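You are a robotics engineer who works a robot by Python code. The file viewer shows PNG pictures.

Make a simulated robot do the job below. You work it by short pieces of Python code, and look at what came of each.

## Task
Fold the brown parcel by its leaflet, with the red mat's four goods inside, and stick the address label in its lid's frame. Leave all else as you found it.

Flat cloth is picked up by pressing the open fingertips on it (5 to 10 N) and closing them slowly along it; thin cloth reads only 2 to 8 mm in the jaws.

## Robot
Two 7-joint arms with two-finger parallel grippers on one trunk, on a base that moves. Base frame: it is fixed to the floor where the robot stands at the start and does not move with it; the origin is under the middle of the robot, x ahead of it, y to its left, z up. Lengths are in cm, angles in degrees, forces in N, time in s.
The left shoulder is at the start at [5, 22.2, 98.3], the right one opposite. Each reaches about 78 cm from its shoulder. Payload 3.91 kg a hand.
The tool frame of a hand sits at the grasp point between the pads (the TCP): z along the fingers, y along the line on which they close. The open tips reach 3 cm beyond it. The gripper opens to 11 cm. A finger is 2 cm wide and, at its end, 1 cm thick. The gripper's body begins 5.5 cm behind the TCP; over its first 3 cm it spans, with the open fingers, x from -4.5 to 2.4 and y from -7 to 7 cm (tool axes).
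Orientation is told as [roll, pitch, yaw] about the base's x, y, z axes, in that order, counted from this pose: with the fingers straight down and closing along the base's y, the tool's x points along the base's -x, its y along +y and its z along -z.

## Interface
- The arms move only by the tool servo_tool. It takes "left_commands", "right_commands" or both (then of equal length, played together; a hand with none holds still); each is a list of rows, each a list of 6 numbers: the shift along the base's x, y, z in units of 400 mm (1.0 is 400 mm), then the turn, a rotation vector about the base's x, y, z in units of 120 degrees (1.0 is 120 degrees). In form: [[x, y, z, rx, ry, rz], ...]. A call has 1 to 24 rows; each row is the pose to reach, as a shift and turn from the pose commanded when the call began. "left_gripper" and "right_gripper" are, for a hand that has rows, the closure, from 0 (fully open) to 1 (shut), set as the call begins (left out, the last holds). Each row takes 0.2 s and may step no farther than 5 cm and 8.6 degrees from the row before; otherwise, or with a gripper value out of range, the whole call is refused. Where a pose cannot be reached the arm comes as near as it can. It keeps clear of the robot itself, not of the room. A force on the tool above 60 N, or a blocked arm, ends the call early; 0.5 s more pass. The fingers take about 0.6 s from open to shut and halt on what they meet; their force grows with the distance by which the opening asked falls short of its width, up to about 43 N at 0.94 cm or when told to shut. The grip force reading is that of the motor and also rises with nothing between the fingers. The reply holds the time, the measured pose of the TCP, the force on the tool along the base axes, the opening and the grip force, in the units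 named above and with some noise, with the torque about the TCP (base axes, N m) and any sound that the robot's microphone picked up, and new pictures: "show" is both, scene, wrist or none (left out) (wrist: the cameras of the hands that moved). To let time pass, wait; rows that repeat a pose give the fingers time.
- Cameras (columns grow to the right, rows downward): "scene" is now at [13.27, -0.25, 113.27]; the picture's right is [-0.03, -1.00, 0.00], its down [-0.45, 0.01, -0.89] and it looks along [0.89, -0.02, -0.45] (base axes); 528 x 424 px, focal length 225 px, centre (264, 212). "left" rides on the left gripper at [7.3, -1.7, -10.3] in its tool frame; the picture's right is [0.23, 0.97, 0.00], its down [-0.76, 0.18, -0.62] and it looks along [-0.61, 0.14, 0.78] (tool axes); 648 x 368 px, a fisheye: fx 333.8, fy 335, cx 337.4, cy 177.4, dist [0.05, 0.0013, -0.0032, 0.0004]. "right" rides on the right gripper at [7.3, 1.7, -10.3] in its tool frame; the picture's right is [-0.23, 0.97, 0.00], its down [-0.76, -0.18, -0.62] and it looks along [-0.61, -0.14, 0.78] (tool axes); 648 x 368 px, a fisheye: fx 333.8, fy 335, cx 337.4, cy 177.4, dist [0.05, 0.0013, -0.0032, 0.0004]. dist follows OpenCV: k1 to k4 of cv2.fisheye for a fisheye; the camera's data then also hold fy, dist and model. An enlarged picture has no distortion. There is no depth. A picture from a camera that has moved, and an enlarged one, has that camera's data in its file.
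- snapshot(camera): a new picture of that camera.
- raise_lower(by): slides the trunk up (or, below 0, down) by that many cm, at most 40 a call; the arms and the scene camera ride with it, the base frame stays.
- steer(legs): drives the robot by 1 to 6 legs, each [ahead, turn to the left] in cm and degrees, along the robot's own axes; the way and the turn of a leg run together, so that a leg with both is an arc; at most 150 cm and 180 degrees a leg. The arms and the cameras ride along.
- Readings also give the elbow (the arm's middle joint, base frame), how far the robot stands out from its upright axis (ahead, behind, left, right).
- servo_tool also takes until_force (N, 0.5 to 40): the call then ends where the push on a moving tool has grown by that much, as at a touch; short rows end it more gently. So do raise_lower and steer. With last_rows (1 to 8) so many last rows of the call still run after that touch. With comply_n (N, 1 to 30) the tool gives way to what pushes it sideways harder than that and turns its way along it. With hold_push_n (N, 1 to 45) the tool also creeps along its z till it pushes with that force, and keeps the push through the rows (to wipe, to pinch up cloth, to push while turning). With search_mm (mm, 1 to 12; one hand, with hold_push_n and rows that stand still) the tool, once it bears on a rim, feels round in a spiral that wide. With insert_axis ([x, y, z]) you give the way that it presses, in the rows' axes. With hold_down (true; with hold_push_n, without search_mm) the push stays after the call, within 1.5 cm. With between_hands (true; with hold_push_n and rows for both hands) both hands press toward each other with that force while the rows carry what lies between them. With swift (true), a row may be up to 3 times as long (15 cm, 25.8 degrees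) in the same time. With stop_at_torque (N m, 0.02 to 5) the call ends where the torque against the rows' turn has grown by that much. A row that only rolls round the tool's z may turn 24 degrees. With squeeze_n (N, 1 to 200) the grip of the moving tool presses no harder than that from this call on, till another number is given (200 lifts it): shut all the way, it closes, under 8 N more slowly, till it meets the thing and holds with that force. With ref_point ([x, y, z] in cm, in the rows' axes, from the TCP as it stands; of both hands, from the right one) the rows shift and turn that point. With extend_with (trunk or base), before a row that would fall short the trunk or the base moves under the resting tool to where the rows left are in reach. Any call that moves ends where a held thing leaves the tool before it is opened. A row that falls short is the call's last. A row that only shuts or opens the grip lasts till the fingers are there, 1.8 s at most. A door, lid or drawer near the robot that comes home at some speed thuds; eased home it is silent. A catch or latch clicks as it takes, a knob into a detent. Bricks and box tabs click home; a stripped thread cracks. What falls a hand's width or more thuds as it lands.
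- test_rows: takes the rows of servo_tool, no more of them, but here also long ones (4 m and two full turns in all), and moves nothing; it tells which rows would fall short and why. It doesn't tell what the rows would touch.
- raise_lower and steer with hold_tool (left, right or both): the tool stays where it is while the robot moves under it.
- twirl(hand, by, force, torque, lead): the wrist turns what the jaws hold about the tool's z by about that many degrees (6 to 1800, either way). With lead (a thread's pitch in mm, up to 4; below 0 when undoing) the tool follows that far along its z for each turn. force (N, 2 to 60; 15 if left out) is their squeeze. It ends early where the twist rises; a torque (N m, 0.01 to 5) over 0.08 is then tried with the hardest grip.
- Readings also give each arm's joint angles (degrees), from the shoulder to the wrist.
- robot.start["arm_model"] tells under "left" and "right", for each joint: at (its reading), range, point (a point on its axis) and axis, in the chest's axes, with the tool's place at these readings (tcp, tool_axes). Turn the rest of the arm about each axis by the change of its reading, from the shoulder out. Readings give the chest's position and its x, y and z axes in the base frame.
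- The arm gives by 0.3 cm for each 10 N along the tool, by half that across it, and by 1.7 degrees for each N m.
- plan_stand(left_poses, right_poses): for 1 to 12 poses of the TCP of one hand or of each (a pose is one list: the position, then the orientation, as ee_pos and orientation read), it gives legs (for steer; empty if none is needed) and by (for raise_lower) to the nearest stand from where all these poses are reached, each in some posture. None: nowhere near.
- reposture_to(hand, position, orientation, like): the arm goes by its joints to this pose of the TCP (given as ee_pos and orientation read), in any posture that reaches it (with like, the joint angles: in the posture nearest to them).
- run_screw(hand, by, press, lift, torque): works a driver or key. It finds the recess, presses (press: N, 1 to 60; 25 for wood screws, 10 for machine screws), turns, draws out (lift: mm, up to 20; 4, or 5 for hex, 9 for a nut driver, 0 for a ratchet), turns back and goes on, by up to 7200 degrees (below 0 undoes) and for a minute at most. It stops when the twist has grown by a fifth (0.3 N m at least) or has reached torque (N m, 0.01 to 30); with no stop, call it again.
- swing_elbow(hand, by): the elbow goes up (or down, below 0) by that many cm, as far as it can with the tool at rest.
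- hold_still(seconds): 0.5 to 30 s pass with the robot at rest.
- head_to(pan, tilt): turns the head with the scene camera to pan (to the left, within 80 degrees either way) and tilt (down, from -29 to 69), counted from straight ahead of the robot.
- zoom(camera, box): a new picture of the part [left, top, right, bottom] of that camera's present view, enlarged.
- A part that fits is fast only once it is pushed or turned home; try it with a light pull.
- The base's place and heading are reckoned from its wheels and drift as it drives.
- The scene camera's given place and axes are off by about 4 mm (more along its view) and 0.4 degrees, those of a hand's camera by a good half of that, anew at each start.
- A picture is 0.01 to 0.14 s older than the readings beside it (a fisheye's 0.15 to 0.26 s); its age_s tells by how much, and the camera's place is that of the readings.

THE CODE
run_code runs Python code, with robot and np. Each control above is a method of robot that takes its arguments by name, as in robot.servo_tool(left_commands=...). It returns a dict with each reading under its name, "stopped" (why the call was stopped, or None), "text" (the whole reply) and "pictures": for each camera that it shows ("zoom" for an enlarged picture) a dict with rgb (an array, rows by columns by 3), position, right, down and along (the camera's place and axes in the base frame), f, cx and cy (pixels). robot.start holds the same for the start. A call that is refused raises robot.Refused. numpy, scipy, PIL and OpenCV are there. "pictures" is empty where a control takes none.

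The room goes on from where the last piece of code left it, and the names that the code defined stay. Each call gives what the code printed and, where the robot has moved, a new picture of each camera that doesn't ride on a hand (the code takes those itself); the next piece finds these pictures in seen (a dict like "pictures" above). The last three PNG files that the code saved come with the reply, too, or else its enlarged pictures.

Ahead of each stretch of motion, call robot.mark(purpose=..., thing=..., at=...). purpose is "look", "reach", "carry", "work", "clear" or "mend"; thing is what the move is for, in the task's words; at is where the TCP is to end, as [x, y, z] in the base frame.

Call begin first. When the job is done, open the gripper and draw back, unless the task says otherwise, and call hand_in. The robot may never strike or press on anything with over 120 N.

Request:
begin()

```text
The code runs in /workdir/runs/start0.
t: 0.0
left_ee_pos: [33.43, 22.68, 108.02]
left_orientation: [0.1, 0.0, 0.0]
left_wrist_force: [-0.3, -0.6, 0.0]
left_moment: [0.03, 0.02, -0.01]
left_gripper_width: 11.01
left_grasp_force: 0.0
left_joint angles: [138.3, 49.9, -93.9, 100.7, -50.9, 115.2, -121.1]
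left_elbow: [18.91, 43.86, 113.62]
right_ee_pos: [38.56, -11.76, 101.88]
right_orientation: [0.0, 0.0, 0.0]
right_wrist_force: [0.7, -1.2, 0.4]
right_moment: [-0.01, 0.02, 0.05]
right_gripper_width: 10.99
right_grasp_force: 0.1
right_joint angles: [109.8, 31.0, -71.5, 97.0, -67.6, 115.2, -106.1]
right_elbow: [29.97, -36.23, 108.18]
trunk travel left (down, up): [-22.5, 25.7]
robot x, y, heading: [0.21, -0.36, 0.1]
stands out: [43.1, 29.3, 50.1, 42.7]
chest position: [0.01, -0.02, 98.28]
chest axes: [[1.0, 0.0, 0.0], [0.0, 1.0, 0.0], [0.0, 0.0, 1.0]]
head pan, tilt: [-1.5, 26.8]
at 0 s; pictures: scene
```

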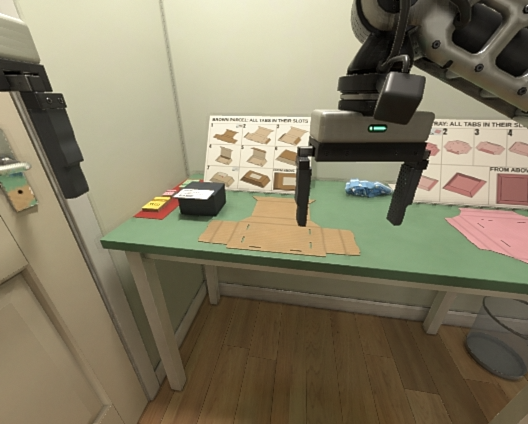

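```python
from PIL import Image
import cv2, json
print(robot.start.keys())
print(robot.start['arm_model'])
def sv(p,name):
    Image.fromarray(p['rgb']).save(name)
def zm(cam,box,name):
    r=robot.zoom(camera=cam,box=box)
    p=r['pictures']['zoom']; sv(p,name); print({k:v for k,v in p.items() if k!='rgb'}, p['rgb'].shape); return p
z1=zm('scene',[200,110,315,200],'a.png')
z2=zm('scene',[190,180,370,270],'b.png')
z3=zm('scene',[125,165,240,235],'c.png')
```

```text
dict_keys(['stopped', 'text', 't', 'left_ee_pos', 'left_orientation', 'left_wrist_force', 'left_moment', 'left_gripper_width', 'left_grasp_force', 'left_joint angles', 'left_elbow', 'right_ee_pos', 'right_orientation', 'right_wrist_force', 'right_moment', 'right_gripper_width', 'right_grasp_force', 'right_joint angles', 'right_elbow', 'trunk travel left (down, up)', 'robot x, y, heading', 'stands out', 'chest position', 'chest axes', 'head pan, tilt', 'pictures', 'arm_model'])
{'left': {'at': [138.33, 49.86, -93.89, 100.73, -50.87, 115.16, -121.12], 'range': [[-66.0, 170.0], [-23.0, 147.0], [-147.0, 147.0], [2.0, 144.0], [-164.0, 164.0], [-115.0, 115.0], [-172.0, 172.0]], 'point': [[5.0, 15.78, 0.0], [5.0, 22.22, 0.0], [8.83, 29.05, 4.3], [18.87, 43.69, 15.38], [24.23, 37.82, 20.45], [33.4, 22.66, 28.79], [33.4, 22.65, 23.29]], 'axis': [[0.0, -1.0, 0.0], [-0.747, 0.0, 0.6648], [-0.4285, -0.7645, -0.4815], [0.7108, 0.0437, -0.702], [-0.4682, 0.7742, -0.4259], [0.8558, 0.5174, -0.0003], [-0.0002, 0.0008, 1.0]], 'slides': [False, False, False, False, False, False, False], 'tcp': [33.41, 22.64, 9.79], 'tool_axes': [[-1.0, -0.0006, -0.0002], [-0.0006, 1.0, -0.0008], [0.0002, -0.0008, -1.0]]}, 'right': {'at': [109.8, 31.03, -71.49, 97.05, -67.6, 115.16, -106.09], 'range': [[-66.0, 170.0], [-23.0, 147.0], [-147.0,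 147.0], [2.0, 144.0], [-164.0, 164.0], [-115.0, 115.0], [-172.0, 172.0]], 'point': [[5.0, -15.78, 0.0], [5.0, -22.22, 0.0], [12.2, -26.83, 2.59], [29.7, -35.94, 9.57], [33.7, -28.75, 14.17], [38.61, -11.72, 22.5], [38.61, -11.72, 17.0]], 'axis': [[0.0, -1.0, 0.0], [0.3387, 0.0, -0.9409], [0.8063, -0.5155, 0.2902], [-0.4752, -0.2721, 0.8368], [0.2508, 0.8697, 0.4252], [-0.9608, 0.2771, -0.0001], [0.0001, -0.0001, -1.0]], 'slides': [False, False, False, False, False, False, False], 'tcp': [38.61, -11.72, 3.5], 'tool_axes': [[-1.0, -0.0001, -0.0001], [-0.0001, 1.0, -0.0001], [0.0001, -0.0001, -1.0]]}}
{'position': array([ 13.27,  -0.25, 113.27]), 'right': array([-0.0268, -0.9996,  0.    ]), 'down': array([-0.4505,  0.0121, -0.8927]), 'along': array([ 0.8924, -0.0239, -0.4506]), 'f': 1034.6, 'cx': 293.8, 'cy': 473.7, 'age_s': 0.031} (424, 528, 3)
{'position': array([ 13.27,  -0.25, 113.27]), 'right': array([-0.0268, -0.9996,  0.    ]), 'down': array([-0.4505,  0.0121, -0.8927]), 'along': array([ 0.8924, -0.0239, -0.4506]), 'f': 661.0, 'cx': 217.1, 'cy': 173.9, 'age_s': 0.031} (424, 528, 3)
{'position': array([ 13.27,  -0.25, 113.27]), 'right': array([-0.0268, -0.9996,  0.    ]), 'down': array([-0.4505,  0.0121, -0.8927]), 'along': array([ 0.8924, -0.0239, -0.4506]), 'f': 1034.6, 'cx': 638.2, 'cy': 267.1, 'age_s': 0.031} (424, 528, 3)
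at 0 s; pictures: a.png, b.png, c.png
```

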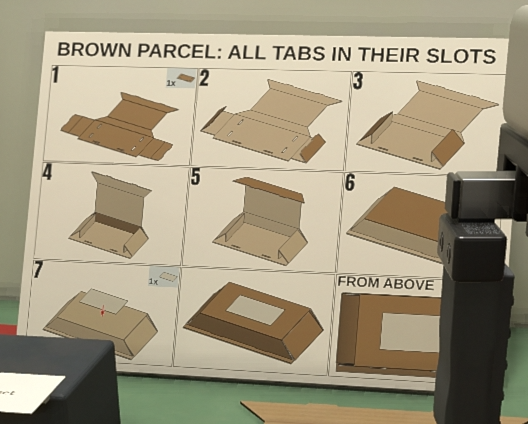

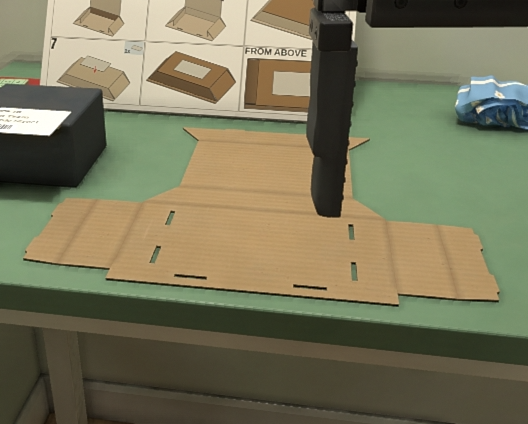

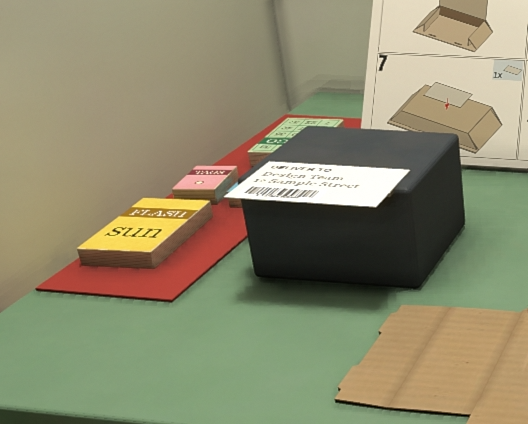

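```python
z1=zm('scene',[207,122,262,150],'a.png')
z2=zm('scene',[250,122,310,152],'b.png')
z3=zm('scene',[205,143,275,173],'c.png')
print(robot.start['text'])
```

```text
{'position': array([ 13.27,  -0.25, 113.27]), 'right': array([-0.0268, -0.9996,  0.    ]), 'down': array([-0.4505,  0.0121, -0.8927]), 'along': array([ 0.8924, -0.0239, -0.4506]), 'f': 2163.2, 'cx': 547.2, 'cy': 941.6, 'age_s': 0.031} (424, 528, 3)
{'position': array([ 13.27,  -0.25, 113.27]), 'right': array([-0.0268, -0.9996,  0.    ]), 'down': array([-0.4505,  0.0121, -0.8927]), 'along': array([ 0.8924, -0.0239, -0.4506]), 'f': 1982.9, 'cx': 123.2, 'cy': 872.0, 'age_s': 0.031} (424, 528, 3)
{'position': array([ 13.27,  -0.25, 113.27]), 'right': array([-0.0268, -0.9996,  0.    ]), 'down': array([-0.4505,  0.0121, -0.8927]), 'along': array([ 0.8924, -0.0239, -0.4506]), 'f': 1699.6, 'cx': 445.0, 'cy': 619.3, 'age_s': 0.031} (424, 528, 3)
t: 0.0
left_ee_pos: [33.43, 22.68, 108.02]
left_orientation: [0.1, 0.0, 0.0]
left_wrist_force: [-0.3, -0.6, 0.0]
left_moment: [0.03, 0.02, -0.01]
left_gripper_width: 11.01
left_grasp_force: 0.0
left_joint angles: [138.3, 49.9, -93.9, 100.7, -50.9, 115.2, -121.1]
left_elbow: [18.91, 43.86, 113.62]
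right_ee_pos: [38.56, -11.76, 101.88]
right_orientation: [0.0, 0.0, 0.0]
right_wrist_force: [0.7, -1.2, 0.4]
right_moment: [-0.01, 0.02, 0.05]
right_gripper_width: 10.99
right_grasp_force: 0.1
right_joint angles: [109.8, 31.0, -71.5, 97.0, -67.6, 115.2, -106.1]
right_elbow: [29.97, -36.23, 108.18]
trunk travel left (down, up): [-22.5, 25.7]
robot x, y, heading: [0.21, -0.36, 0.1]
stands out: [43.1, 29.3, 50.1, 42.7]
chest position: [0.01, -0.02, 98.28]
chest axes: [[1.0, 0.0, 0.0], [0.0, 1.0, 0.0], [0.0, 0.0, 1.0]]
head pan, tilt: [-1.5, 26.8]
at 0 s; pictures: a.png, b.png, c.png
```

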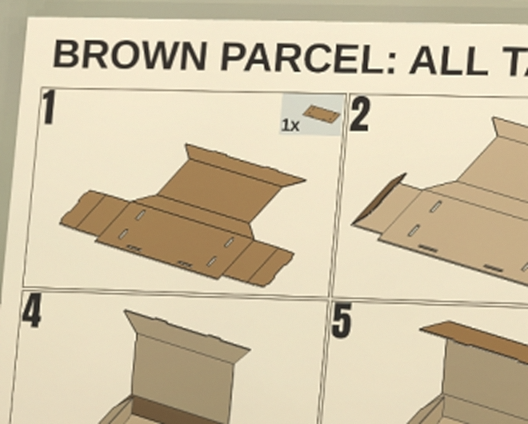

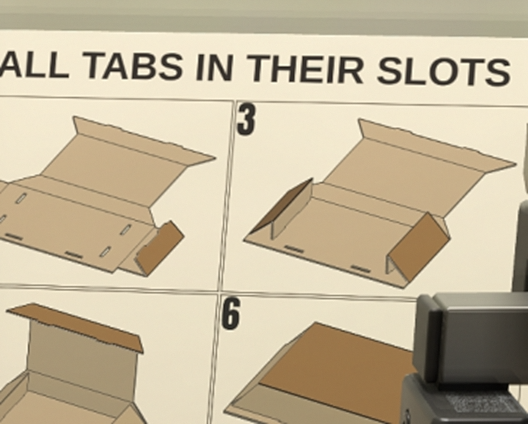

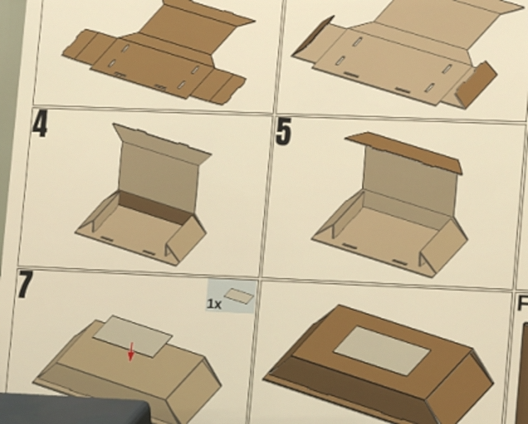

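```python
def snap(cam,name=None):
    r=robot.snapshot(camera=cam); p=r['pictures'][cam]
    if name: sv(p,name)
    return p
pl=snap('left','a.png'); pr=snap('right','b.png'); ps0=snap('scene')
print({k:v for k,v in pl.items() if k!='rgb'})
def ray(p,u,v):
    if 'dist' in p and p.get('dist') is not None:
        K=np.array([[p['f'],0,p['cx']],[0,p.get('fy',p['f']),p['cy']],[0,0,1.]])
        xy=cv2.fisheye.undistortPoints(np.array([[[u,v]]],float),K,np.array(p['dist'],float))[0,0]
    else:
        xy=((u-p['cx'])/p['f'],(v-p['cy'])/p['f'])
    d=np.array(p['along'])+xy[0]*np.array(p['right'])+xy[1]*np.array(p['down'])
    return np.array(p['position'],float), d/np.linalg.norm(d)
def onz(p,u,v,z):
    o,d=ray(p,u,v); return o+d*(z-o[2])/d[2]
def proj(p,X):
    X=np.atleast_2d(np.array(X,float))-np.array(p['position'])
    c=np.stack([X@np.array(p['right']),X@np.array(p['down']),X@np.array(p['along'])],1)
    if 'dist' in p and p.get('dist') is not None:
        r=np.hypot(c[:,0],c[:,1]); th=np.arctan2(r,c[:,2]); k=p['dist']
        td=th*(1+k[0]*th**2+k[1]*th**4+k[2]*th**6+k[3]*th**8)
        s=td/np.maximum(r,1e-9)
        return np.stack([p['f']*c[:,0]*s+p['cx'],p.get('fy',p['f'])*c[:,1]*s+p['cy']],1)
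    return np.stack([p['f']*c[:,0]/c[:,2]+p['cx'],p['f']*c[:,1]/c[:,2]+p['cy']],1)
for uv in [(102,240),(300,262),(527,284),(198,241),(361,255),(253,196)]:
    print(uv,onz(ps0,*uv,75).round(1))
print('floor',onz(ps0,178,390,0))
```

```text
{'position': array([ 26.12,  20.94, 118.23]), 'right': array([-2.282e-01,  9.736e-01, -8.000e-04]), 'down': array([0.7609, 0.179 , 0.6238]), 'along': array([ 0.6075,  0.1417, -0.7816]), 'f': 333.8, 'cx': 337.4, 'cy': 177.4, 'fy': 335.0, 'dist': array([ 0.05  ,  0.0013, -0.0032,  0.0004]), 'model': 'fisheye', 'age_s': 0.168}
(102, 240) [71.6 47.2 75. ]
(300, 262) [ 59.8 -10.9  75. ]
(527, 284) [ 50.6 -62.   75. ]
(198, 241) [70.3 18.1 75. ]
(361, 255) [ 62.3 -28.1  75. ]
(253, 196) [104.8   2.1  75. ]
floor [66.84431389 35.73546501  0.        ]
at 0 s; pictures: a.png, b.png
```

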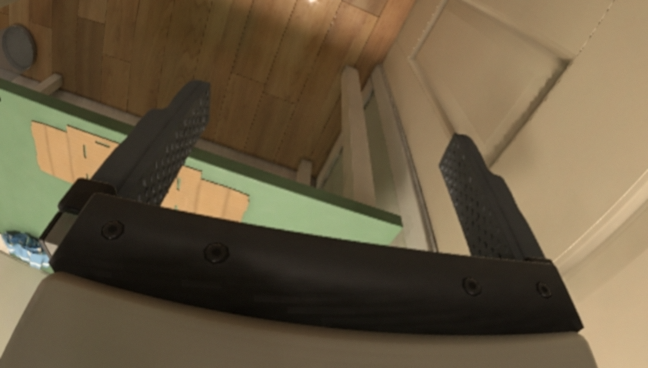

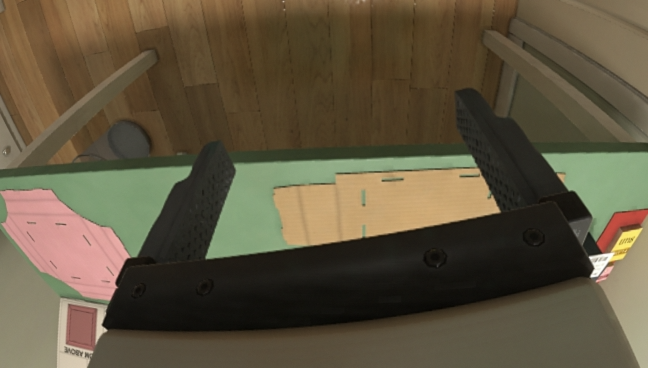

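```python
def tri(*obs):
    A=np.zeros((3,3));b=np.zeros(3);rs=[]
    for p,u,v in obs:
        o,d=ray(p,u,v);M=np.eye(3)-np.outer(d,d);A+=M;b+=M@o;rs.append((o,d))
    X=np.linalg.solve(A,b)
    return X,[float(np.linalg.norm(np.cross(X-o,d)).round(2)) for o,d in rs]
zb=zm('scene',[190,180,370,270],'c.png')
zr=zm('right',[260,150,500,260],'a.png')
zl=zm('left',[10,100,270,240],'b.png')
print(tri((zb,399,303),(pr,336,173)))
```

```text
{'position': array([ 13.27,  -0.25, 113.27]), 'right': array([-0.0268, -0.9996,  0.    ]), 'down': array([-0.4505,  0.0121, -0.8927]), 'along': array([ 0.8924, -0.0239, -0.4506]), 'f': 661.0, 'cx': 217.1, 'cy': 173.9, 'age_s': 0.031} (424, 528, 3)
{'position': array([ 31.27,  -9.92, 112.  ]), 'right': array([2.268e-01, 9.740e-01, 4.000e-04]), 'down': array([ 0.7617, -0.1777,  0.6232]), 'along': array([ 0.607 , -0.141 , -0.7821]), 'f': 839.4, 'cx': 200.9, 'cy': 247.7, 'age_s': 0.192} (648, 648, 3)
{'position': array([ 26.12,  20.94, 118.23]), 'right': array([-2.282e-01,  9.736e-01, -8.000e-04]), 'down': array([0.7609, 0.179 , 0.6238]), 'along': array([ 0.6075,  0.1417, -0.7816]), 'f': 541.0, 'cx': 758.3, 'cy': 341.5, 'age_s': 0.168} (648, 648, 3)
(array([ 54.78103726, -15.62218904,  80.7645903 ]), [0.07, 0.07])
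at 0 s; pictures: c.png, a.png, b.png
```

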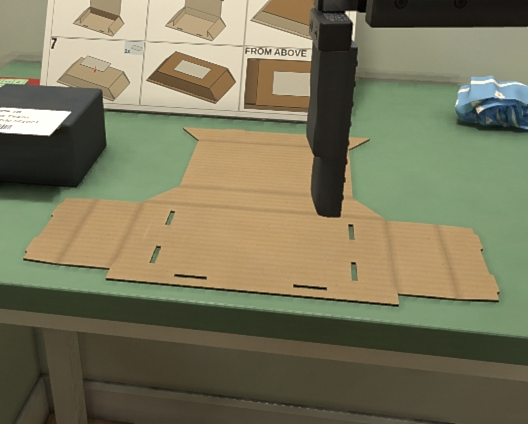

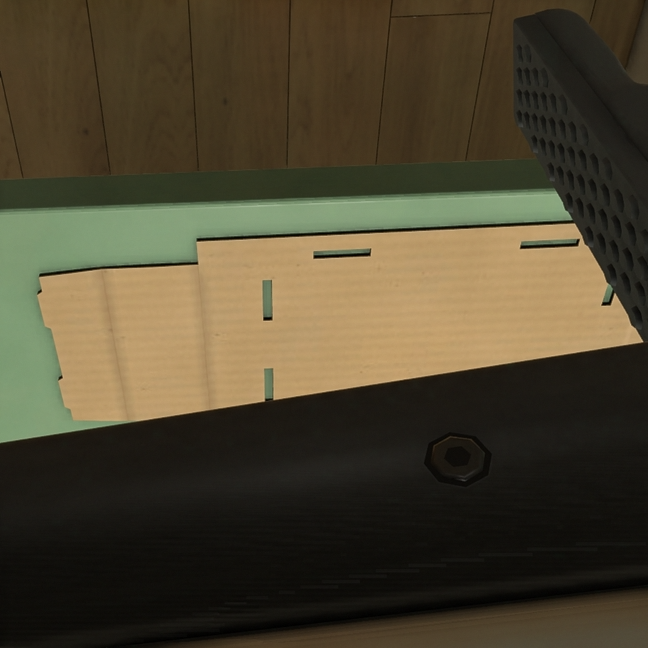

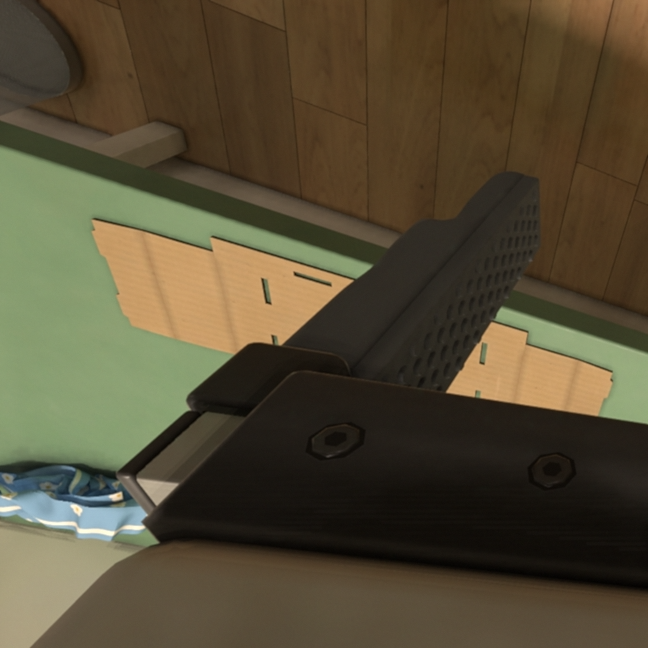

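```python
print(tri((zb,398.5,302.5),(zr,197,241),(zl,211,237.5)))
print(tri((zb,498.5,298.5),(zr,40,276),(zl,92,220)))
print(tri((zb,106.5,277),(zl,528,332)))
print(tri((zb,24,259),(zl,612,373)))
Z=80.6
for n,uv in dict(FL=(106.5,277),FR=(398.5,302.5),Lf=(24,259),Rf=(498.5,298.5),Lb=(64,199),Rb=(472,228),BL=(140,202),BR=(387,220),lidL0=(180,187),lidR0=(353,199),lidL1=(196,140),lidR1=(350,150),tipL=(183,128),tipR=(370,139)).items():
    print(n,onz(zb,*uv,Z).round(1))
for uv in [(102,240),(300,262),(527,284),(207,190),(300,194)]:
    print(uv,onz(ps0,*uv,Z-.3).round(1))
zc=zm('scene',[125,165,240,235],'c.png')
for uv in [(36,289),(173,300),(290,116),(362,120),(255,275),(420,288),(465,225),(78,265),(153,268)]:
    print(uv,onz(zc,*uv,Z-.2).round(1))
```

```text
(array([ 55.06780942, -15.70709462,  80.61833179]), [0.07, 0.11, 0.04])
(array([ 55.38367686, -23.76224481,  80.67160878]), [0.15, 0.17, 0.05])
(array([58.99879614,  7.80736184, 80.59982145]), [0.04, 0.04])
(array([62.1524687 , 15.35433468, 80.51813733]), [0.07, 0.07])
FL [59.1  7.8 80.6]
FR [ 55.  -15.7  80.6]
Lf [61.9 15.3 80.6]
Rf [ 55.3 -23.9  80.6]
Lb [72.7 13.8 80.6]
Rb [ 66.  -25.7  80.6]
BL [71.9  6.  80.6]
BR [ 67.7 -18.1  80.6]
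lidL0 [75.   2.  80.6]
lidR0 [ 71.9 -15.7  80.6]
lidL1 [87.2  0.3 80.6]
lidR1 [ 83.8 -17.8  80.6]
tipL [91.   2.  80.6]
tipR [ 87.  -21.   80.6]
(102, 240) [63.5 40.6 80.3]
(300, 262) [53.3 -9.4 80.3]
(527, 284) [ 45.4 -53.4  80.3]
(207, 190) [98.8 20.4 80.3]
(300, 194) [ 93.6 -16.3  80.3]
{'position': array([ 13.27,  -0.25, 113.27]), 'right': array([-0.0268, -0.9996,  0.    ]), 'down': array([-0.4505,  0.0121, -0.8927]), 'along': array([ 0.8924, -0.0239, -0.4506]), 'f': 1034.6, 'cx': 638.2, 'cy': 267.1, 'age_s': 0.031} (424, 528, 3)
(36, 289) [76.2 38.8 80.4]
(173, 300) [74.4 29.  80.4]
(290, 116) [112.6  31.6  80.4]
(362, 120) [111.1  24.2  80.4]
(255, 275) [77.9 24.6 80.4]
(420, 288) [75.6 12.9 80.4]
(465, 225) [85.9 11.1 80.4]
(78, 265) [79.8 37.6 80.4]
(153, 268) [79.1 32.1 80.4]
at 0 s; pictures: c.png
```

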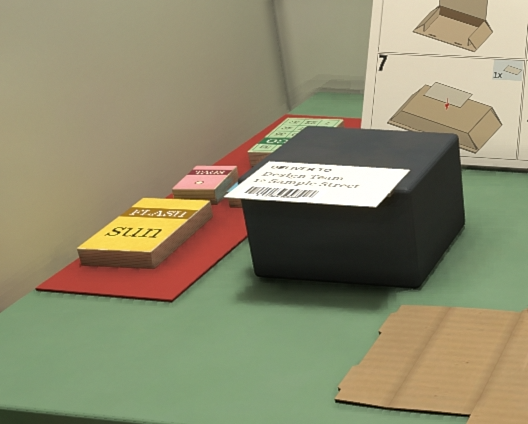

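```python
F0=np.array([57.05,-3.95,0]); a=np.radians(-10.0)
ex0=np.array([np.cos(a),np.sin(a),0]); ey0=np.array([-np.sin(a),np.cos(a),0]); ez=np.array([0,0,1.])
def T0(X): d=np.array(X)-F0; return np.array([d@ex0,d@ey0,d[2]]).round(1)
za=zm('scene',[60,250,240,424],'a.png')
zd=zm('scene',[0,60,200,260],'b.png')
ze=zm('left',[300,0,648,300],'c.png')
for uv in [(152,421),(160,390),(205,300),(178,390),(212,303),(430,333)]:
    print(uv,T0(onz(ps0,*uv,0)))
print(T0([0,0,0]),T0([18.9,50,113]))
```

```text
{'position': array([ 13.27,  -0.25, 113.27]), 'right': array([-0.0268, -0.9996,  0.    ]), 'down': array([-0.4505,  0.0121, -0.8927]), 'along': array([ 0.8924, -0.0239, -0.4506]), 'f': 549.1, 'cx': 541.8, 'cy': -92.6, 'age_s': 0.031} (424, 528, 3)
{'position': array([ 13.27,  -0.25, 113.27]), 'right': array([-0.0268, -0.9996,  0.    ]), 'down': array([-0.4505,  0.0121, -0.8927]), 'along': array([ 0.8924, -0.0239, -0.4506]), 'f': 477.7, 'cx': 559.7, 'cy': 322.2, 'age_s': 0.031} (424, 528, 3)
{'position': array([ 26.12,  20.94, 118.23]), 'right': array([-2.282e-01,  9.736e-01, -8.000e-04]), 'down': array([0.7609, 0.179 , 0.6238]), 'along': array([ 0.6075,  0.1417, -0.7816]), 'f': 422.0, 'cx': 51.5, 'cy': 383.9, 'age_s': 0.168} (648, 648, 3)
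(152, 421) [-8.7 45.8  0. ]
(160, 390) [ 1.6 48.5  0. ]
(205, 300) [51.2 47.7  0. ]
(178, 390) [ 2.8 40.8  0. ]
(212, 303) [49.7 42.5  0. ]
(430, 333) [ 47.8 -81.   -0. ]
[-56.9  -6.    0. ] [-46.9  46.5 113. ]
at 0 s; pictures: a.png, b.png, c.png
```

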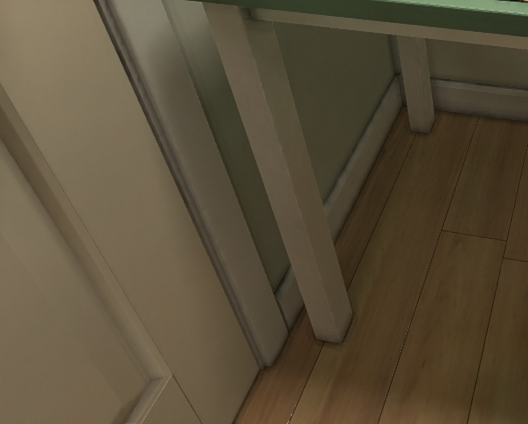

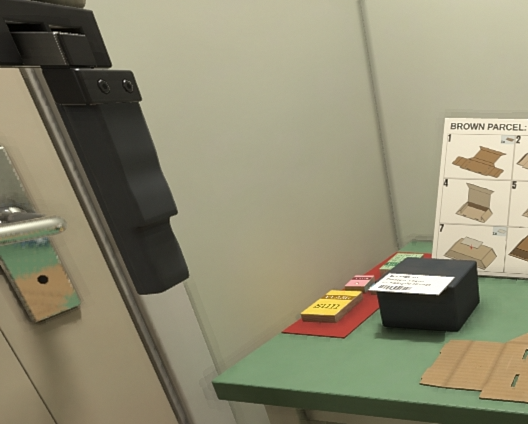

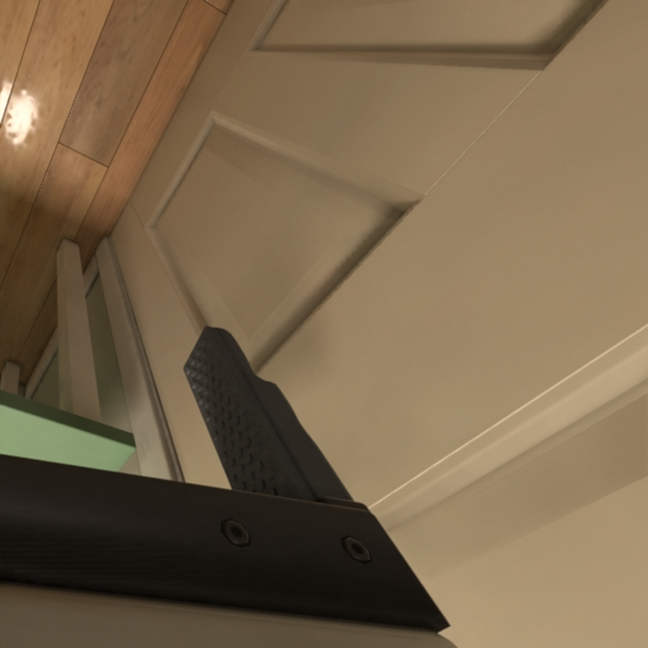

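```python
def onplane(p,u,v,P0,n):
    o,d=ray(p,u,v); return o+d*((np.array(P0)-o)@n)/(d@n)
for uv in [(140,355),(98,370),(35,405),(0,280)]:pass
print('door bottom',[T0(onz(za,*uv,0)) for uv in [(233,423),(260,372),(270,366),(288,340),(300,320),(400,108)]])
for Y in (49,44):
  print(Y,[T0(onplane(zd,*uv,F0+Y*ey0,ey0)) for uv in [(65,225),(0,228),(43,280),(80,305),(35,322),(0,150)]])
print([T0(onz(ze,*uv,0)) for uv in [(230,0),(130,203),(110,237)]])
from scipy.spatial.transform import Rotation as Rot
AM=robot.start['arm_model']
def fk(side,q,chest=np.zeros(3),Rc=np.eye(3)):
    m=AM[side]; R=np.eye(3); t=np.zeros(3); pts=[]
    for i in range(7):
        p=np.array(m['point'][i]); ax=np.array(m['axis'][i]); ax=ax/np.linalg.norm(ax)
        pts.append(R@p+t)
        Ri=Rot.from_rotvec(ax*np.radians(q[i]-m['at'][i])).as_matrix()
        t=R@(p-Ri@p)+t; R=R@Ri
    tcp=R@np.array(m['tcp'])+t; Rt=R@np.array(m['tool_axes']).T
    return Rc@tcp+chest,Rc@Rt,np.array(pts)@Rc.T+chest
print(fk('left',AM['left']['at']))
print(fk('left',[0]*7))
print(robot.plan_stand(left_poses=[[105,28,84,0,0,-10],[63,5,84,0,0,-10]],right_poses=[[60,-20,84,0,0,-10]]))
```

```text
door bottom [array([-10.2,  51. ,   0. ]), array([-3.3, 50.8,  0. ]), array([-2.3, 49.6,  0. ]), array([ 1.8, 48.7,  0. ]), array([ 5.1, 48.3,  0. ]), array([55.7, 48.9,  0. ])]
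49 [array([ -6.6,  49. , 101.1]), array([-11.3,  49. , 102.1]), array([-10.3,  49. ,  97. ]), array([-8.5, 49. , 93.6]), array([-12.4,  49. ,  93.7]), array([ -8.6,  49. , 108.1])]
44 [array([-10.1,  44. , 102.2]), array([-14.4,  44. , 103.2]), array([-13.4,  44. ,  98.5]), array([-11.8,  44. ,  95.5]), array([-15.3,  44. ,  95.5]), array([-12. ,  44. , 108.6])]
[array([-56.4,  50.1,  -0. ]), array([-13.1,  51.1,   0. ]), array([-2.9, 50.5,  0. ])]
(array([33.41, 22.64,  9.79]), array([[-1.e+00, -6.e-04,  2.e-04],
       [-6.e-04,  1.e+00, -8.e-04],
       [-2.e-04, -8.e-04, -1.e+00]]), array([[ 5.  , 15.78,  0.  ],
       [ 5.  , 22.22,  0.  ],
       [ 8.83, 29.05,  4.3 ],
       [18.87, 43.69, 15.38],
       [24.23, 37.82, 20.45],
       [33.4 , 22.66, 28.79],
       [33.4 , 22.65, 23.29]]))
(array([  5.00398845,  22.23562538, -77.55974643]), array([[-1.00000019e+00, -2.65582056e-05,  1.06014694e-04],
       [-2.63965425e-05,  1.00000050e+00,  1.54236236e-05],
       [-1.06495086e-04,  1.55408106e-05, -1.00000033e+00]]), array([[  5.        ,  15.78      ,   0.        ],
       [  5.        ,  22.22      ,   0.        ],
       [  4.9979732 ,  22.22089611,  -8.93352087],
       [  6.99777612,  22.22432874, -29.76374834],
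       [  4.99751712,  22.23067524, -38.97734284],
       [  4.99889708,  22.23069814, -58.5597354 ],
       [  4.99525679,  22.23462135, -64.05974188]]))
{'stopped': None, 'text': 'legs: [[0.0, 21.8], [40.39, 0.0], [0.0, -81.8]]\nby: -10.0', 'legs': [[0.0, 21.8], [40.39, 0.0], [0.0, -81.8]], 'by': -10.0, 'pictures': {}}
at 0 s; pictures: scene
```

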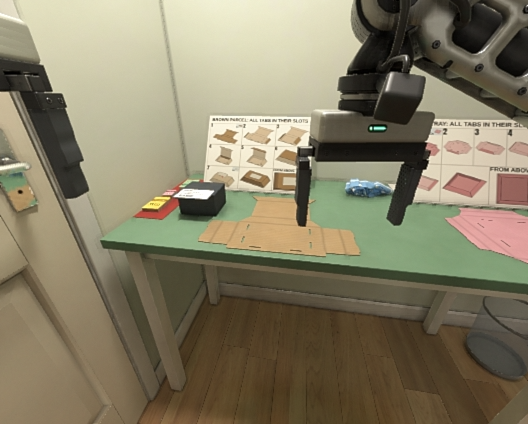

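```python
def show(r):
    print(r['text'] if isinstance(r,dict) else r)
robot.mark(purpose='reach',thing='brown parcel blank',at=[33.4,22.7,108.0])
r=robot.raise_lower(by=19,hold_tool='both'); show(r)
```

```text
t: 3.3
left_ee_pos: [33.46, 22.64, 108.14]
left_orientation: [0.1, 0.0, 0.1]
left_wrist_force: [0.2, -0.4, -0.4]
left_moment: [-0.01, -0.01, 0.01]
left_gripper_width: 11.01
left_grasp_force: 0.0
left_joint angles: [122.3, 61.4, -105.0, 126.2, -69.8, 92.1, -116.8]
left_elbow: [18.45, 47.56, 125.2]
right_ee_pos: [38.56, -11.75, 101.88]
right_orientation: [0.0, 0.0, 0.0]
right_wrist_force: [-0.1, 0.4, 0.0]
right_moment: [-0.02, 0.0, -0.01]
right_gripper_width: 10.99
right_grasp_force: 0.1
right_joint angles: [90.1, 37.9, -82.9, 113.6, -87.1, 96.5, -104.1]
right_elbow: [29.77, -39.08, 117.46]
trunk travel left (down, up): [-41.5, 6.7]
robot x, y, heading: [0.21, -0.36, 0.1]
stands out: [43.1, 29.3, 53.8, 45.1]
chest position: [-0.13, 0.03, 117.13]
chest axes: [[1.0, 0.0, 0.0], [0.0, 1.0, 0.0], [0.0, 0.0, 1.0]]
head pan, tilt: [-1.5, 26.8]
at 3 s; pictures: scene
```

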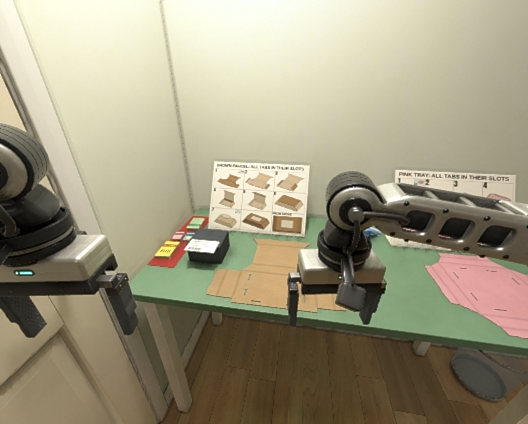

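```python
from scipy.optimize import least_squares
S={'last':r}
def upd(r):
    if 'left_ee_pos' in r: S['last']=r
    return r
R0=np.diag([-1.,1,-1])
def ori2R(o): return Rot.from_euler('xyz',o,degrees=True).as_matrix()@R0
def R2ori(R): return Rot.from_matrix(R@R0.T).as_euler('xyz',degrees=True)
def chest(r=None):
    r=r or S['last']; return np.array(r['chest position']),np.array(r['chest axes']).T
def ik(side,pos,R,q0,q3=None,ch=None,w=0.003):
    c,Rc=ch or chest(); m=AM[side]; lo,hi=np.array(m['range']).T
    q0=np.clip(np.array(q0,float),lo+1e-3,hi-1e-3)
    def f(q):
        p,Rt,pts=fk(side,q,c,Rc)
        e=[p-pos,30*Rot.from_matrix(Rt@R.T).as_rotvec(),w*(q-q0)]
        if q3 is not None: e.append([0.05*(pts[3][2]-q3)])
        return np.concatenate(e)
    s=least_squares(f,q0,bounds=(lo,hi))
    p,Rt,pts=fk(side,s.x,c,Rc)
    return s.x,np.linalg.norm(p-pos),np.degrees(np.linalg.norm(Rot.from_matrix(Rt@R.T).as_rotvec())),pts[3]
np.set_printoptions(suppress=True,precision=2,linewidth=150)
q=r['left_joint angles']
for pos in ([33.4,22.6,108],[36,18,95],[42,10,84]):
  for ez_ in (120,110,100,92,80):
    print(pos,ez_,ik('left',np.array(pos),R0,q,ez_))
print(robot.test_rows(left_commands=[[3/40,-4/40,-13/40,0,0,0]])['text'])
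```

```text
[33.4, 22.6, 108] 120 (array([ 102.54,   61.8 ,  -82.56,  125.95,  -74.09,  101.29, -113.88]), np.float64(0.0008408224727486442), np.float64(0.0007885123811970096), array([ 20.24,  47.55, 120.82]))
[33.4, 22.6, 108] 110 (array([  77.62,   56.58,  -53.53,  125.95,  -79.78,  115.  , -110.54]), np.float64(0.00839392004160865), np.float64(0.012179814162441155), array([ 22.44,  46.21, 114.49]))
[33.4, 22.6, 108] 100 (array([  77.48,   56.58,  -53.41,  125.98,  -79.83,  115.  , -110.56]), np.float64(0.03177423613819041), np.float64(0.05255973404834369), array([ 22.44,  46.21, 114.45]))
[33.4, 22.6, 108] 92 (array([  77.36,   56.58,  -53.31,  126.01,  -79.88,  115.  , -110.57]), np.float64(0.05048793868525435), np.float64(0.08488211981623167), array([ 22.43,  46.21, 114.42]))
[33.4, 22.6, 108] 80 (array([  77.19,   56.59,  -53.17,  126.04,  -79.94,  115.  , -110.59]), np.float64(0.07855787050389537), np.float64(0.13338556537899598), array([ 22.42,  46.22, 114.37]))
[36, 18, 95] 120 (array([ 100.26,   50.47, -108.43,  122.77,  -90.14,   77.68, -108.74]), np.float64(0.0006757933186239946), np.float64(0.0009436387588349784), array([ 25.06,  44.  , 120.14]))
[36, 18, 95] 110 (array([  71.29,   51.05,  -75.11,  122.77,  -99.75,   96.38, -110.35]), np.float64(0.0005858039861967673), np.float64(0.0009485291777780276), array([ 24.18,  44.18, 111.13]))
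[36, 18, 95] 100 (array([  47.47,   41.75,  -46.68,  122.77, -111.19,  115.  , -115.67]), np.float64(0.002781964072928003), np.float64(0.002222756634979884), array([ 22.87,  40.99, 102.48]))
[36, 18, 95] 92 (array([  47.37,   41.74,  -46.6 ,  122.78, -111.26,  115.  , -115.72]), np.float64(0.02093469573371954), np.float64(0.03428329572734577), array([ 22.85,  40.98, 102.45]))
[36, 18, 95] 80 (array([  47.23,   41.71,  -46.49,  122.79, -111.36,  115.  , -115.78]), np.float64(0.048602066002596506), np.float64(0.0825370070521893), array([ 22.82,  40.97, 102.4 ]))
[42, 10, 84] 120 (array([  97.34,   21.93, -127.52,   97.67,  -87.05,   54.77, -107.5 ]), np.float64(0.0021859201321297933), np.float64(0.0006961486348312319), array([ 33.  ,  31.9 , 119.53]))
[42, 10, 84] 110 (array([  76.36,   30.18,  -99.31,   97.66, -104.24,   75.84, -109.78]), np.float64(0.0009321083324846626), np.float64(0.0009604103137073266), array([ 30.76,  35.51, 110.51]))
[42, 10, 84] 100 (array([  53.58,   28.25,  -69.76,   97.66, -121.2 ,   94.84, -117.7 ]), np.float64(0.0011626169090137824), np.float64(0.00097920225461476), array([ 27.09,  34.69, 101.6 ]))
[42, 10, 84] 92 (array([  37.17,   18.89,  -46.93,   97.67, -139.27,  108.82, -129.71]), np.float64(0.0026916795318484743), np.float64(0.0024919078285842106), array([23.26, 30.51, 95.14]))
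[42, 10, 84] 80 (array([  29.85,   10.82,  -35.31,   97.69, -152.33,  115.  , -139.56]), np.float64(0.019046346413827093), np.float64(0.033457526297516575), array([20.94, 26.71, 92.4 ]))
every row is in reach
at 3 s; pictures: scene
```

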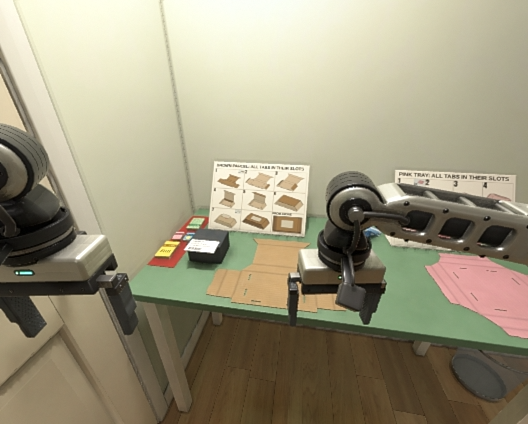

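```python
from scipy.spatial.transform import Slerp
CMD={}
def meas(side,r=None):
    r=r or S['last']; return np.array(r[side+'_ee_pos'],float),ori2R(r[side+'_orientation'])
def sync(*sides):
    for s in (sides or ('left','right')): CMD[s]=meas(s)
sync()
def ang(Ra,Rb): return np.degrees(np.linalg.norm(Rot.from_matrix(Rb@Ra.T).as_rotvec()))
def path_len(p0,wps,ds,da):
    L=[0];prev=p0
    for w in wps:
        L.append(L[-1]+max(np.linalg.norm(w[0]-prev[0])/ds,ang(prev[1],w[1])/da,1e-6));prev=w
    return np.array(L)
def sample(p0,wps,L,n,ease):
    P=[p0]+list(wps); out=[]
    for k in range(1,n+1):
        t=k/n
        if ease: t=0.6*t+0.4*(3*t*t-2*t**3)
        s=t*L[-1]; i=min(np.searchsorted(L,s-1e-12),len(L)-1); i=max(i,1); f=(s-L[i-1])/(L[i]-L[i-1])
        pos=P[i-1][0]*(1-f)+P[i][0]*f
        Rm=Rot.from_rotvec(Rot.from_matrix(P[i][1]@P[i-1][1].T).as_rotvec()*f).as_matrix()@P[i-1][1]
        out.append((pos,Rm))
    return out
def torows(p0,poses):
    rows=[];prev=np.zeros(3)
    for p,Rm in poses:
        rv=Rot.from_matrix(Rm@p0[1].T).as_rotvec()
        nrm=np.linalg.norm(rv)
        if nrm>1e-6:
            alt=rv*(1-2*np.pi/nrm)
            if np.linalg.norm(alt-prev)<np.linalg.norm(rv-prev): rv=alt
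        prev=rv
        rows.append([float(x) for x in list((p-p0[0])/40)+list(np.degrees(rv)/120)])
    return rows
def brief(r,sides=('left','right')):
    print('t',r['t'],'stopped:',r['stopped'])
    for s in sides:
        p,Rm=meas(s,r)
        print(' ',s,'T',TT(p),'ori',r[s+'_orientation'],'F',(RT().T@np.array(r[s+'_wrist_force'])).round(1),'M',r[s+'_moment'],'w',r[s+'_gripper_width'],'g',r[s+'_grasp_force'],'elb',TT(r[s+'_elbow']).round(0),'q',np.round(r[s+'_joint angles']))
    known=('t:','left_','right_','trunk travel','robot x','stands out','chest ','head pan','at ')
    for ln in r['text'].split('\n'):
        if not ln.startswith(known): print('  >>',ln)
FR={'o':np.array([57.05,-3.95,80.3]),'yaw':-10.0}
def RT(): return Rot.from_euler('z',FR['yaw'],degrees=True).as_matrix()
def TT(p): return (RT().T@(np.array(p,float)-FR['o'])).round(2)
def W(*t): return RT()@np.array(t if len(t)==3 else t[0],float)+FR['o']
def move(L=None,R=None,ds=3.5,da=7,n=None,ease=True,hold=0,test=False,quiet=False,**kw):
    wp={'left':L,'right':R}; wp={k:([v] if isinstance(v,tuple) else v) for k,v in wp.items() if v is not None}
    Ls={k:path_len(CMD[k],v,ds,da) for k,v in wp.items()}
    n=n or max(1,int(np.ceil(max(l[-1] for l in Ls.values())*(1.2 if ease else 1))))
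    ps={k:sample(CMD[k],wp[k],Ls[k],n,ease) for k in wp}
    for k in ps: ps[k]+= [ps[k][-1]]*hold
    N=n+hold; nch=int(np.ceil(N/24)); per=int(np.ceil(N/nch))
    if test:
        idx=np.unique(np.linspace(0,N-1,min(N,24)).round().astype(int))
        print(robot.test_rows(**{k+'_commands':torows(CMD[k],[ps[k][i] for i in idx]) for k in ps})['text']); return
    for c in range(nch):
        seg={k:ps[k][c*per:(c+1)*per] for k in ps}
        r=upd(robot.servo_tool(**{k+'_commands':torows(CMD[k],seg[k]) for k in seg},**kw))
        if r['stopped'] or kw.get('hold_push_n') or kw.get('comply_n'):
            sync(*seg.keys())
            if r['stopped']: break
        else:
            for k in seg: CMD[k]=seg[k][-1]
    if not quiet: brief(r,wp.keys())
    return r
robot.mark(purpose='reach',thing='brown parcel blank',at=[36,18,93])
r=move(L=(np.array([37,17,93.]),R0),R=(np.array([36,-27,93.]),R0),left_gripper=1,right_gripper=1,squeeze_n=10)
print(r['stands out'],r['chest position'])
```

```text
t 5.2 stopped: None
  left T [-23.6   17.05  12.55] ori [-0.1, -0.2, 0.1] F [-0.  -0.3  0.4] M [0.04, 0.0, -0.04] w 8.3 g 0.0 elb [-38.  40.  40.] q [ 101.   47. -114.  120.  -92.   72. -108.]
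  right T [-16.72 -26.5   12.84] ori [0.0, -0.1, 0.2] F [-1.   1.6  0.1] M [0.0, -0.01, -0.01] w 8.28 g 0.2 elb [-31. -51.  35.] q [  78.   68.  -87.  122.  -98.   85. -126.]
  >> left joints allow a turn about the tool's z of: [60.0, -280.0]
  >> right joints allow a turn about the tool's z of: [300.0, -40.0]
[41.4, 29.3, 49.4, 55.4] [-0.13, 0.04, 117.11]
at 5 s; pictures: scene
```

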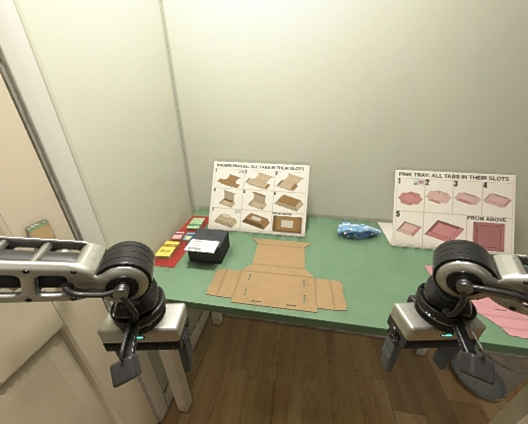

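```python
z1=zm('scene',[208,158,312,240],'a.png')
zb2=zm('scene',[203,230,353,320],'b.png')
zc2=zm('scene',[145,208,235,275],'c.png')
```

```text
{'position': array([ 13.27,  -0.25, 132.12]), 'right': array([-0.03, -1.  ,  0.  ]), 'down': array([-0.45,  0.01, -0.89]), 'along': array([ 0.89, -0.02, -0.45]), 'f': 1144.0, 'cx': 284.3, 'cy': 278.0, 'age_s': 0.033} (424, 528, 3)
{'position': array([ 13.27,  -0.25, 132.12]), 'right': array([-0.03, -1.  ,  0.  ]), 'down': array([-0.45,  0.01, -0.89]), 'along': array([ 0.89, -0.02, -0.45]), 'f': 793.2, 'cx': 214.7, 'cy': -9.8, 'age_s': 0.037} (424, 528, 3)
{'position': array([ 13.27,  -0.25, 132.12]), 'right': array([-0.03, -1.  ,  0.  ]), 'down': array([-0.45,  0.01, -0.89]), 'along': array([ 0.89, -0.02, -0.45]), 'f': 1321.9, 'cx': 698.1, 'cy': 38.9, 'age_s': 0.032} (424, 528, 3)
at 8 s; pictures: a.png, b.png, c.png
```

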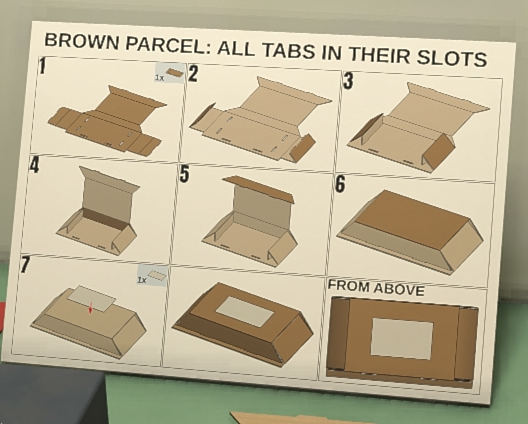

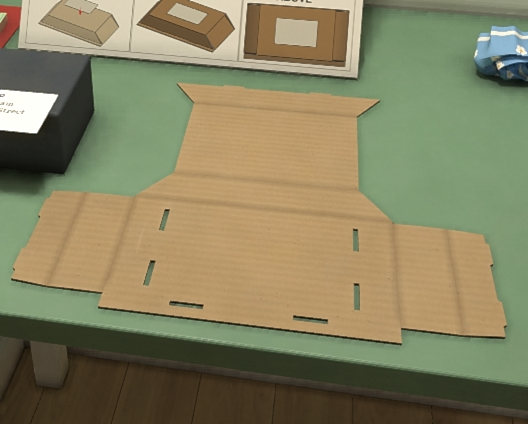

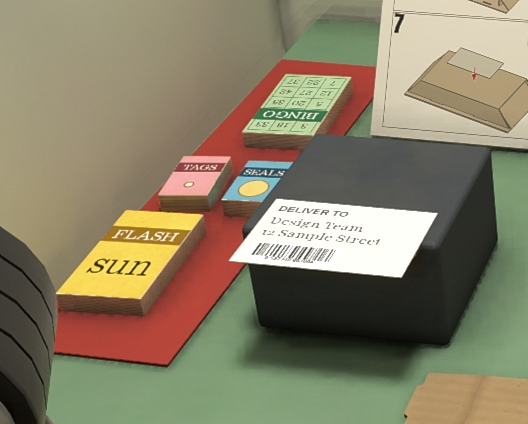

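```python
def ortho(p,X0,X1,Y0,Y1,z=0.3,sc=20,name=None,grid=1,img=None):
    h=int((X1-X0)*sc);w=int((Y1-Y0)*sc)
    Xs=X1-(np.arange(h)+.5)/sc; Ys=Y1-(np.arange(w)+.5)/sc
    G=np.stack(list(np.meshgrid(Xs,Ys,indexing='ij'))+[np.full((h,w),z)],-1).reshape(-1,3)
    uv=proj(p,G@RT().T+FR['o']).reshape(h,w,2).astype(np.float32)
    im=cv2.remap(np.ascontiguousarray(p['rgb']),uv[...,0]-PO,uv[...,1]-PO,cv2.INTER_CUBIC)
    if grid:
        for x in range(int(np.ceil(X0)),int(X1)+1):
            rr=int((X1-x)*sc); cv2.line(im,(0,rr),(8 if x%5 else 16,rr),(255,255,255),1)
            if x%grid==0 and (x%5==0 or sc>=35): cv2.putText(im,str(x),(17,rr+4),0,0.4,(255,255,255),1)
        for y in range(int(np.ceil(Y0)),int(Y1)+1):
            cc=int((Y1-y)*sc); cv2.line(im,(cc,h-1),(cc,h-(8 if y%5 else 16)),(255,255,255),1)
            if y%grid==0 and (y%5==0 or sc>=35): cv2.putText(im,str(y),(cc-8,h-19),0,0.4,(255,255,255),1)
    if name: Image.fromarray(im).save(name)
    return im
PO=0.0
ortho(zb2,-4,36,-23,23,0.3,22,'a.png')
prs={'flashFL':((79,250),(58,293)),'flashFR':((152,254),(140,299)),'flashBL':((136,198),(123,211)),'flashBR':((209,200),(203,215)),
'tagFL':((172,188),(158,195)),'tagFR':((215,189),(209,197)),'tagBL':((196,166),(182,156)),'tagBR':((237,166),(231,158)),
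'bingoFL':((247,152),(243,133)),'bingoBL':((291,118),(285,74)),'labFL':((225,197),(229,261)),'labFR':((378,207),(403,278)),'labBR':((410,170),(438,213)),'labBL':((266,163),(276,199)),
'boxBR':((459,132),(492,148)),'boxBL':((301,126),(314,137)),'matFR':((173,300),(167,365)),'matBL':((290,116),(283,61))}
for k,(a_,b_) in prs.items():
    X,e=tri((zc,*a_),(zc2,*b_)); print(k,TT(X),e)
for k,uv in dict(sealFL=(223,200),sealBL=(245,161),bingoFR=(314,136),bingoBR=(352,77)).items(): print(k,TT(onz(zc2,*uv,82)))
zz=zm('scene',[215,266,265,310],'b.png')
zz=zm('scene',[380,325,430,378],'c.png')
```

```text
flashFL [15.27 44.62  1.23] [0.01, 0.01]
flashFR [15.64 39.39  1.11] [0.06, 0.06]
flashBL [23.14 44.84  1.92] [0.14, 0.14]
flashBR [23.66 39.3   1.86] [0.01, 0.01]
tagFL [25.48 43.45  1.85] [0.02, 0.02]
tagFR [25.64 39.87  1.92] [0.01, 0.01]
tagBL [30.84 44.54  1.57] [0.06, 0.06]
tagBR [30.64 40.69  1.87] [0.03, 0.03]
bingoFL [34.17 41.56  1.76] [0.04, 0.04]
bingoBL [43.77 42.36  1.56] [0.19, 0.19]
labFL [12.11 30.82  7.45] [0.05, 0.05]
labFR [12.06 20.68  7.43] [0.04, 0.04]
labBR [18.4  20.83  7.42] [0.01, 0.01]
labBL [18.49 31.09  7.32] [0.08, 0.08]
boxBR [25.54 19.62  7.69] [0.01, 0.01]
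boxBL [25.02 31.44  7.74] [0.12, 0.12]
matFR [11.37 35.54  0.05] [0.06, 0.06]
matBL [48.53 44.92  0.06] [0.17, 0.17]
sealFL [25.75 38.94  1.7 ]
sealBL [30.65 39.7   1.7 ]
bingoFR [34.65 36.24  1.7 ]
bingoBR [43.75 36.92  1.7 ]
{'position': array([ 13.27,  -0.25, 132.12]), 'right': array([-0.03, -1.  ,  0.  ]), 'down': array([-0.45,  0.01, -0.89]), 'along': array([ 0.89, -0.02, -0.45]), 'f': 2171.4, 'cx': 495.3, 'cy': -520.4, 'age_s': 0.04} (424, 528, 3)
{'position': array([ 13.27,  -0.25, 132.12]), 'right': array([-0.03, -1.  ,  0.  ]), 'down': array([-0.45,  0.01, -0.89]), 'along': array([ 0.89, -0.02, -0.45]), 'f': 1802.6, 'cx': -864.0, 'cy': -904.0, 'age_s': 0.048} (424, 528, 3)
at 10 s; pictures: a.png, b.png, c.png
```

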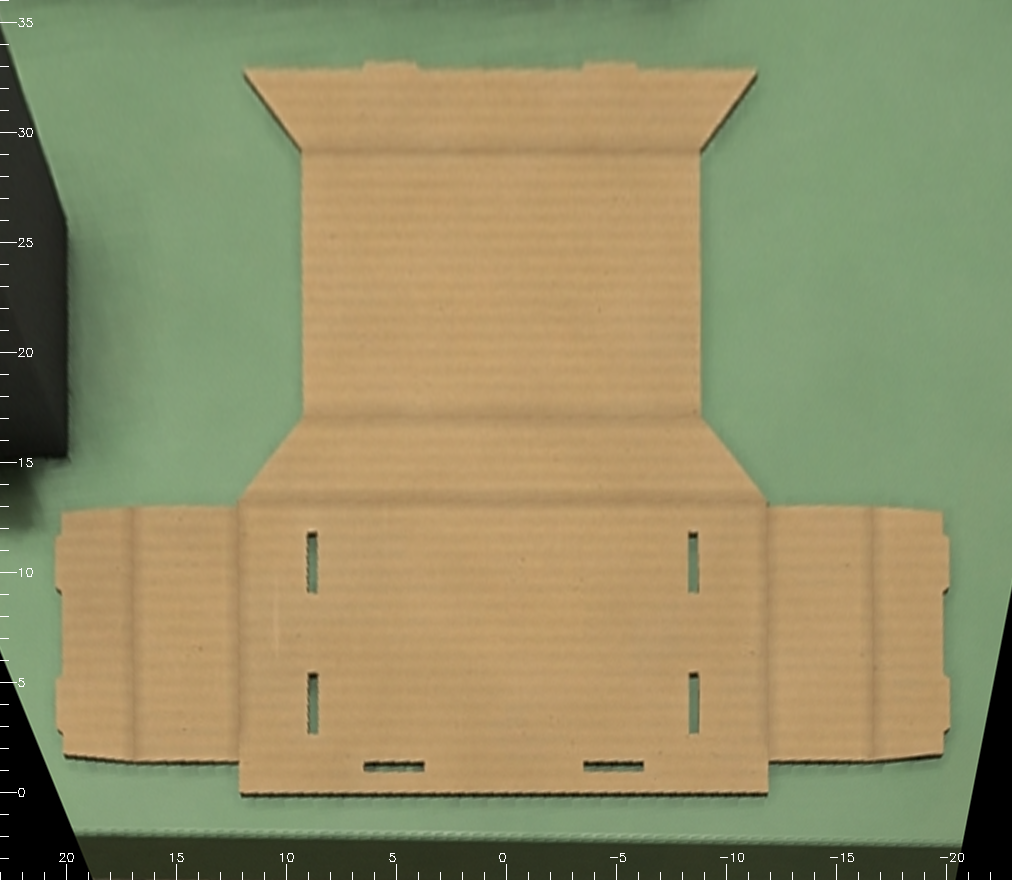

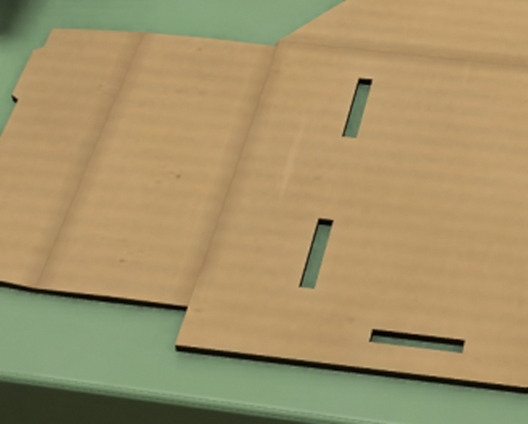

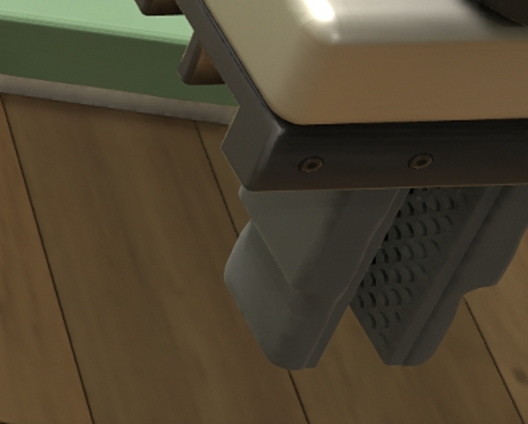

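```python
pr=snap('right','a.png')
z=zm('right',[270,70,430,200],'b.png')
z=zm('scene',[380,335,425,380],'c.png')
```

```text
{'position': array([ 28.62, -25.34, 103.12]), 'right': array([0.22, 0.97, 0.  ]), 'down': array([ 0.76, -0.17,  0.63]), 'along': array([ 0.61, -0.14, -0.78]), 'f': 1289.2, 'cx': 271.1, 'cy': 496.9, 'age_s': 0.211} (648, 648, 3)
{'position': array([ 13.27,  -0.25, 132.12]), 'right': array([-0.03, -1.  ,  0.  ]), 'down': array([-0.45,  0.01, -0.89]), 'along': array([ 0.89, -0.02, -0.45]), 'f': 2123.1, 'cx': -1041.0, 'cy': -1158.9, 'age_s': 0.049} (424, 528, 3)
at 10 s; pictures: a.png, b.png, c.png
```

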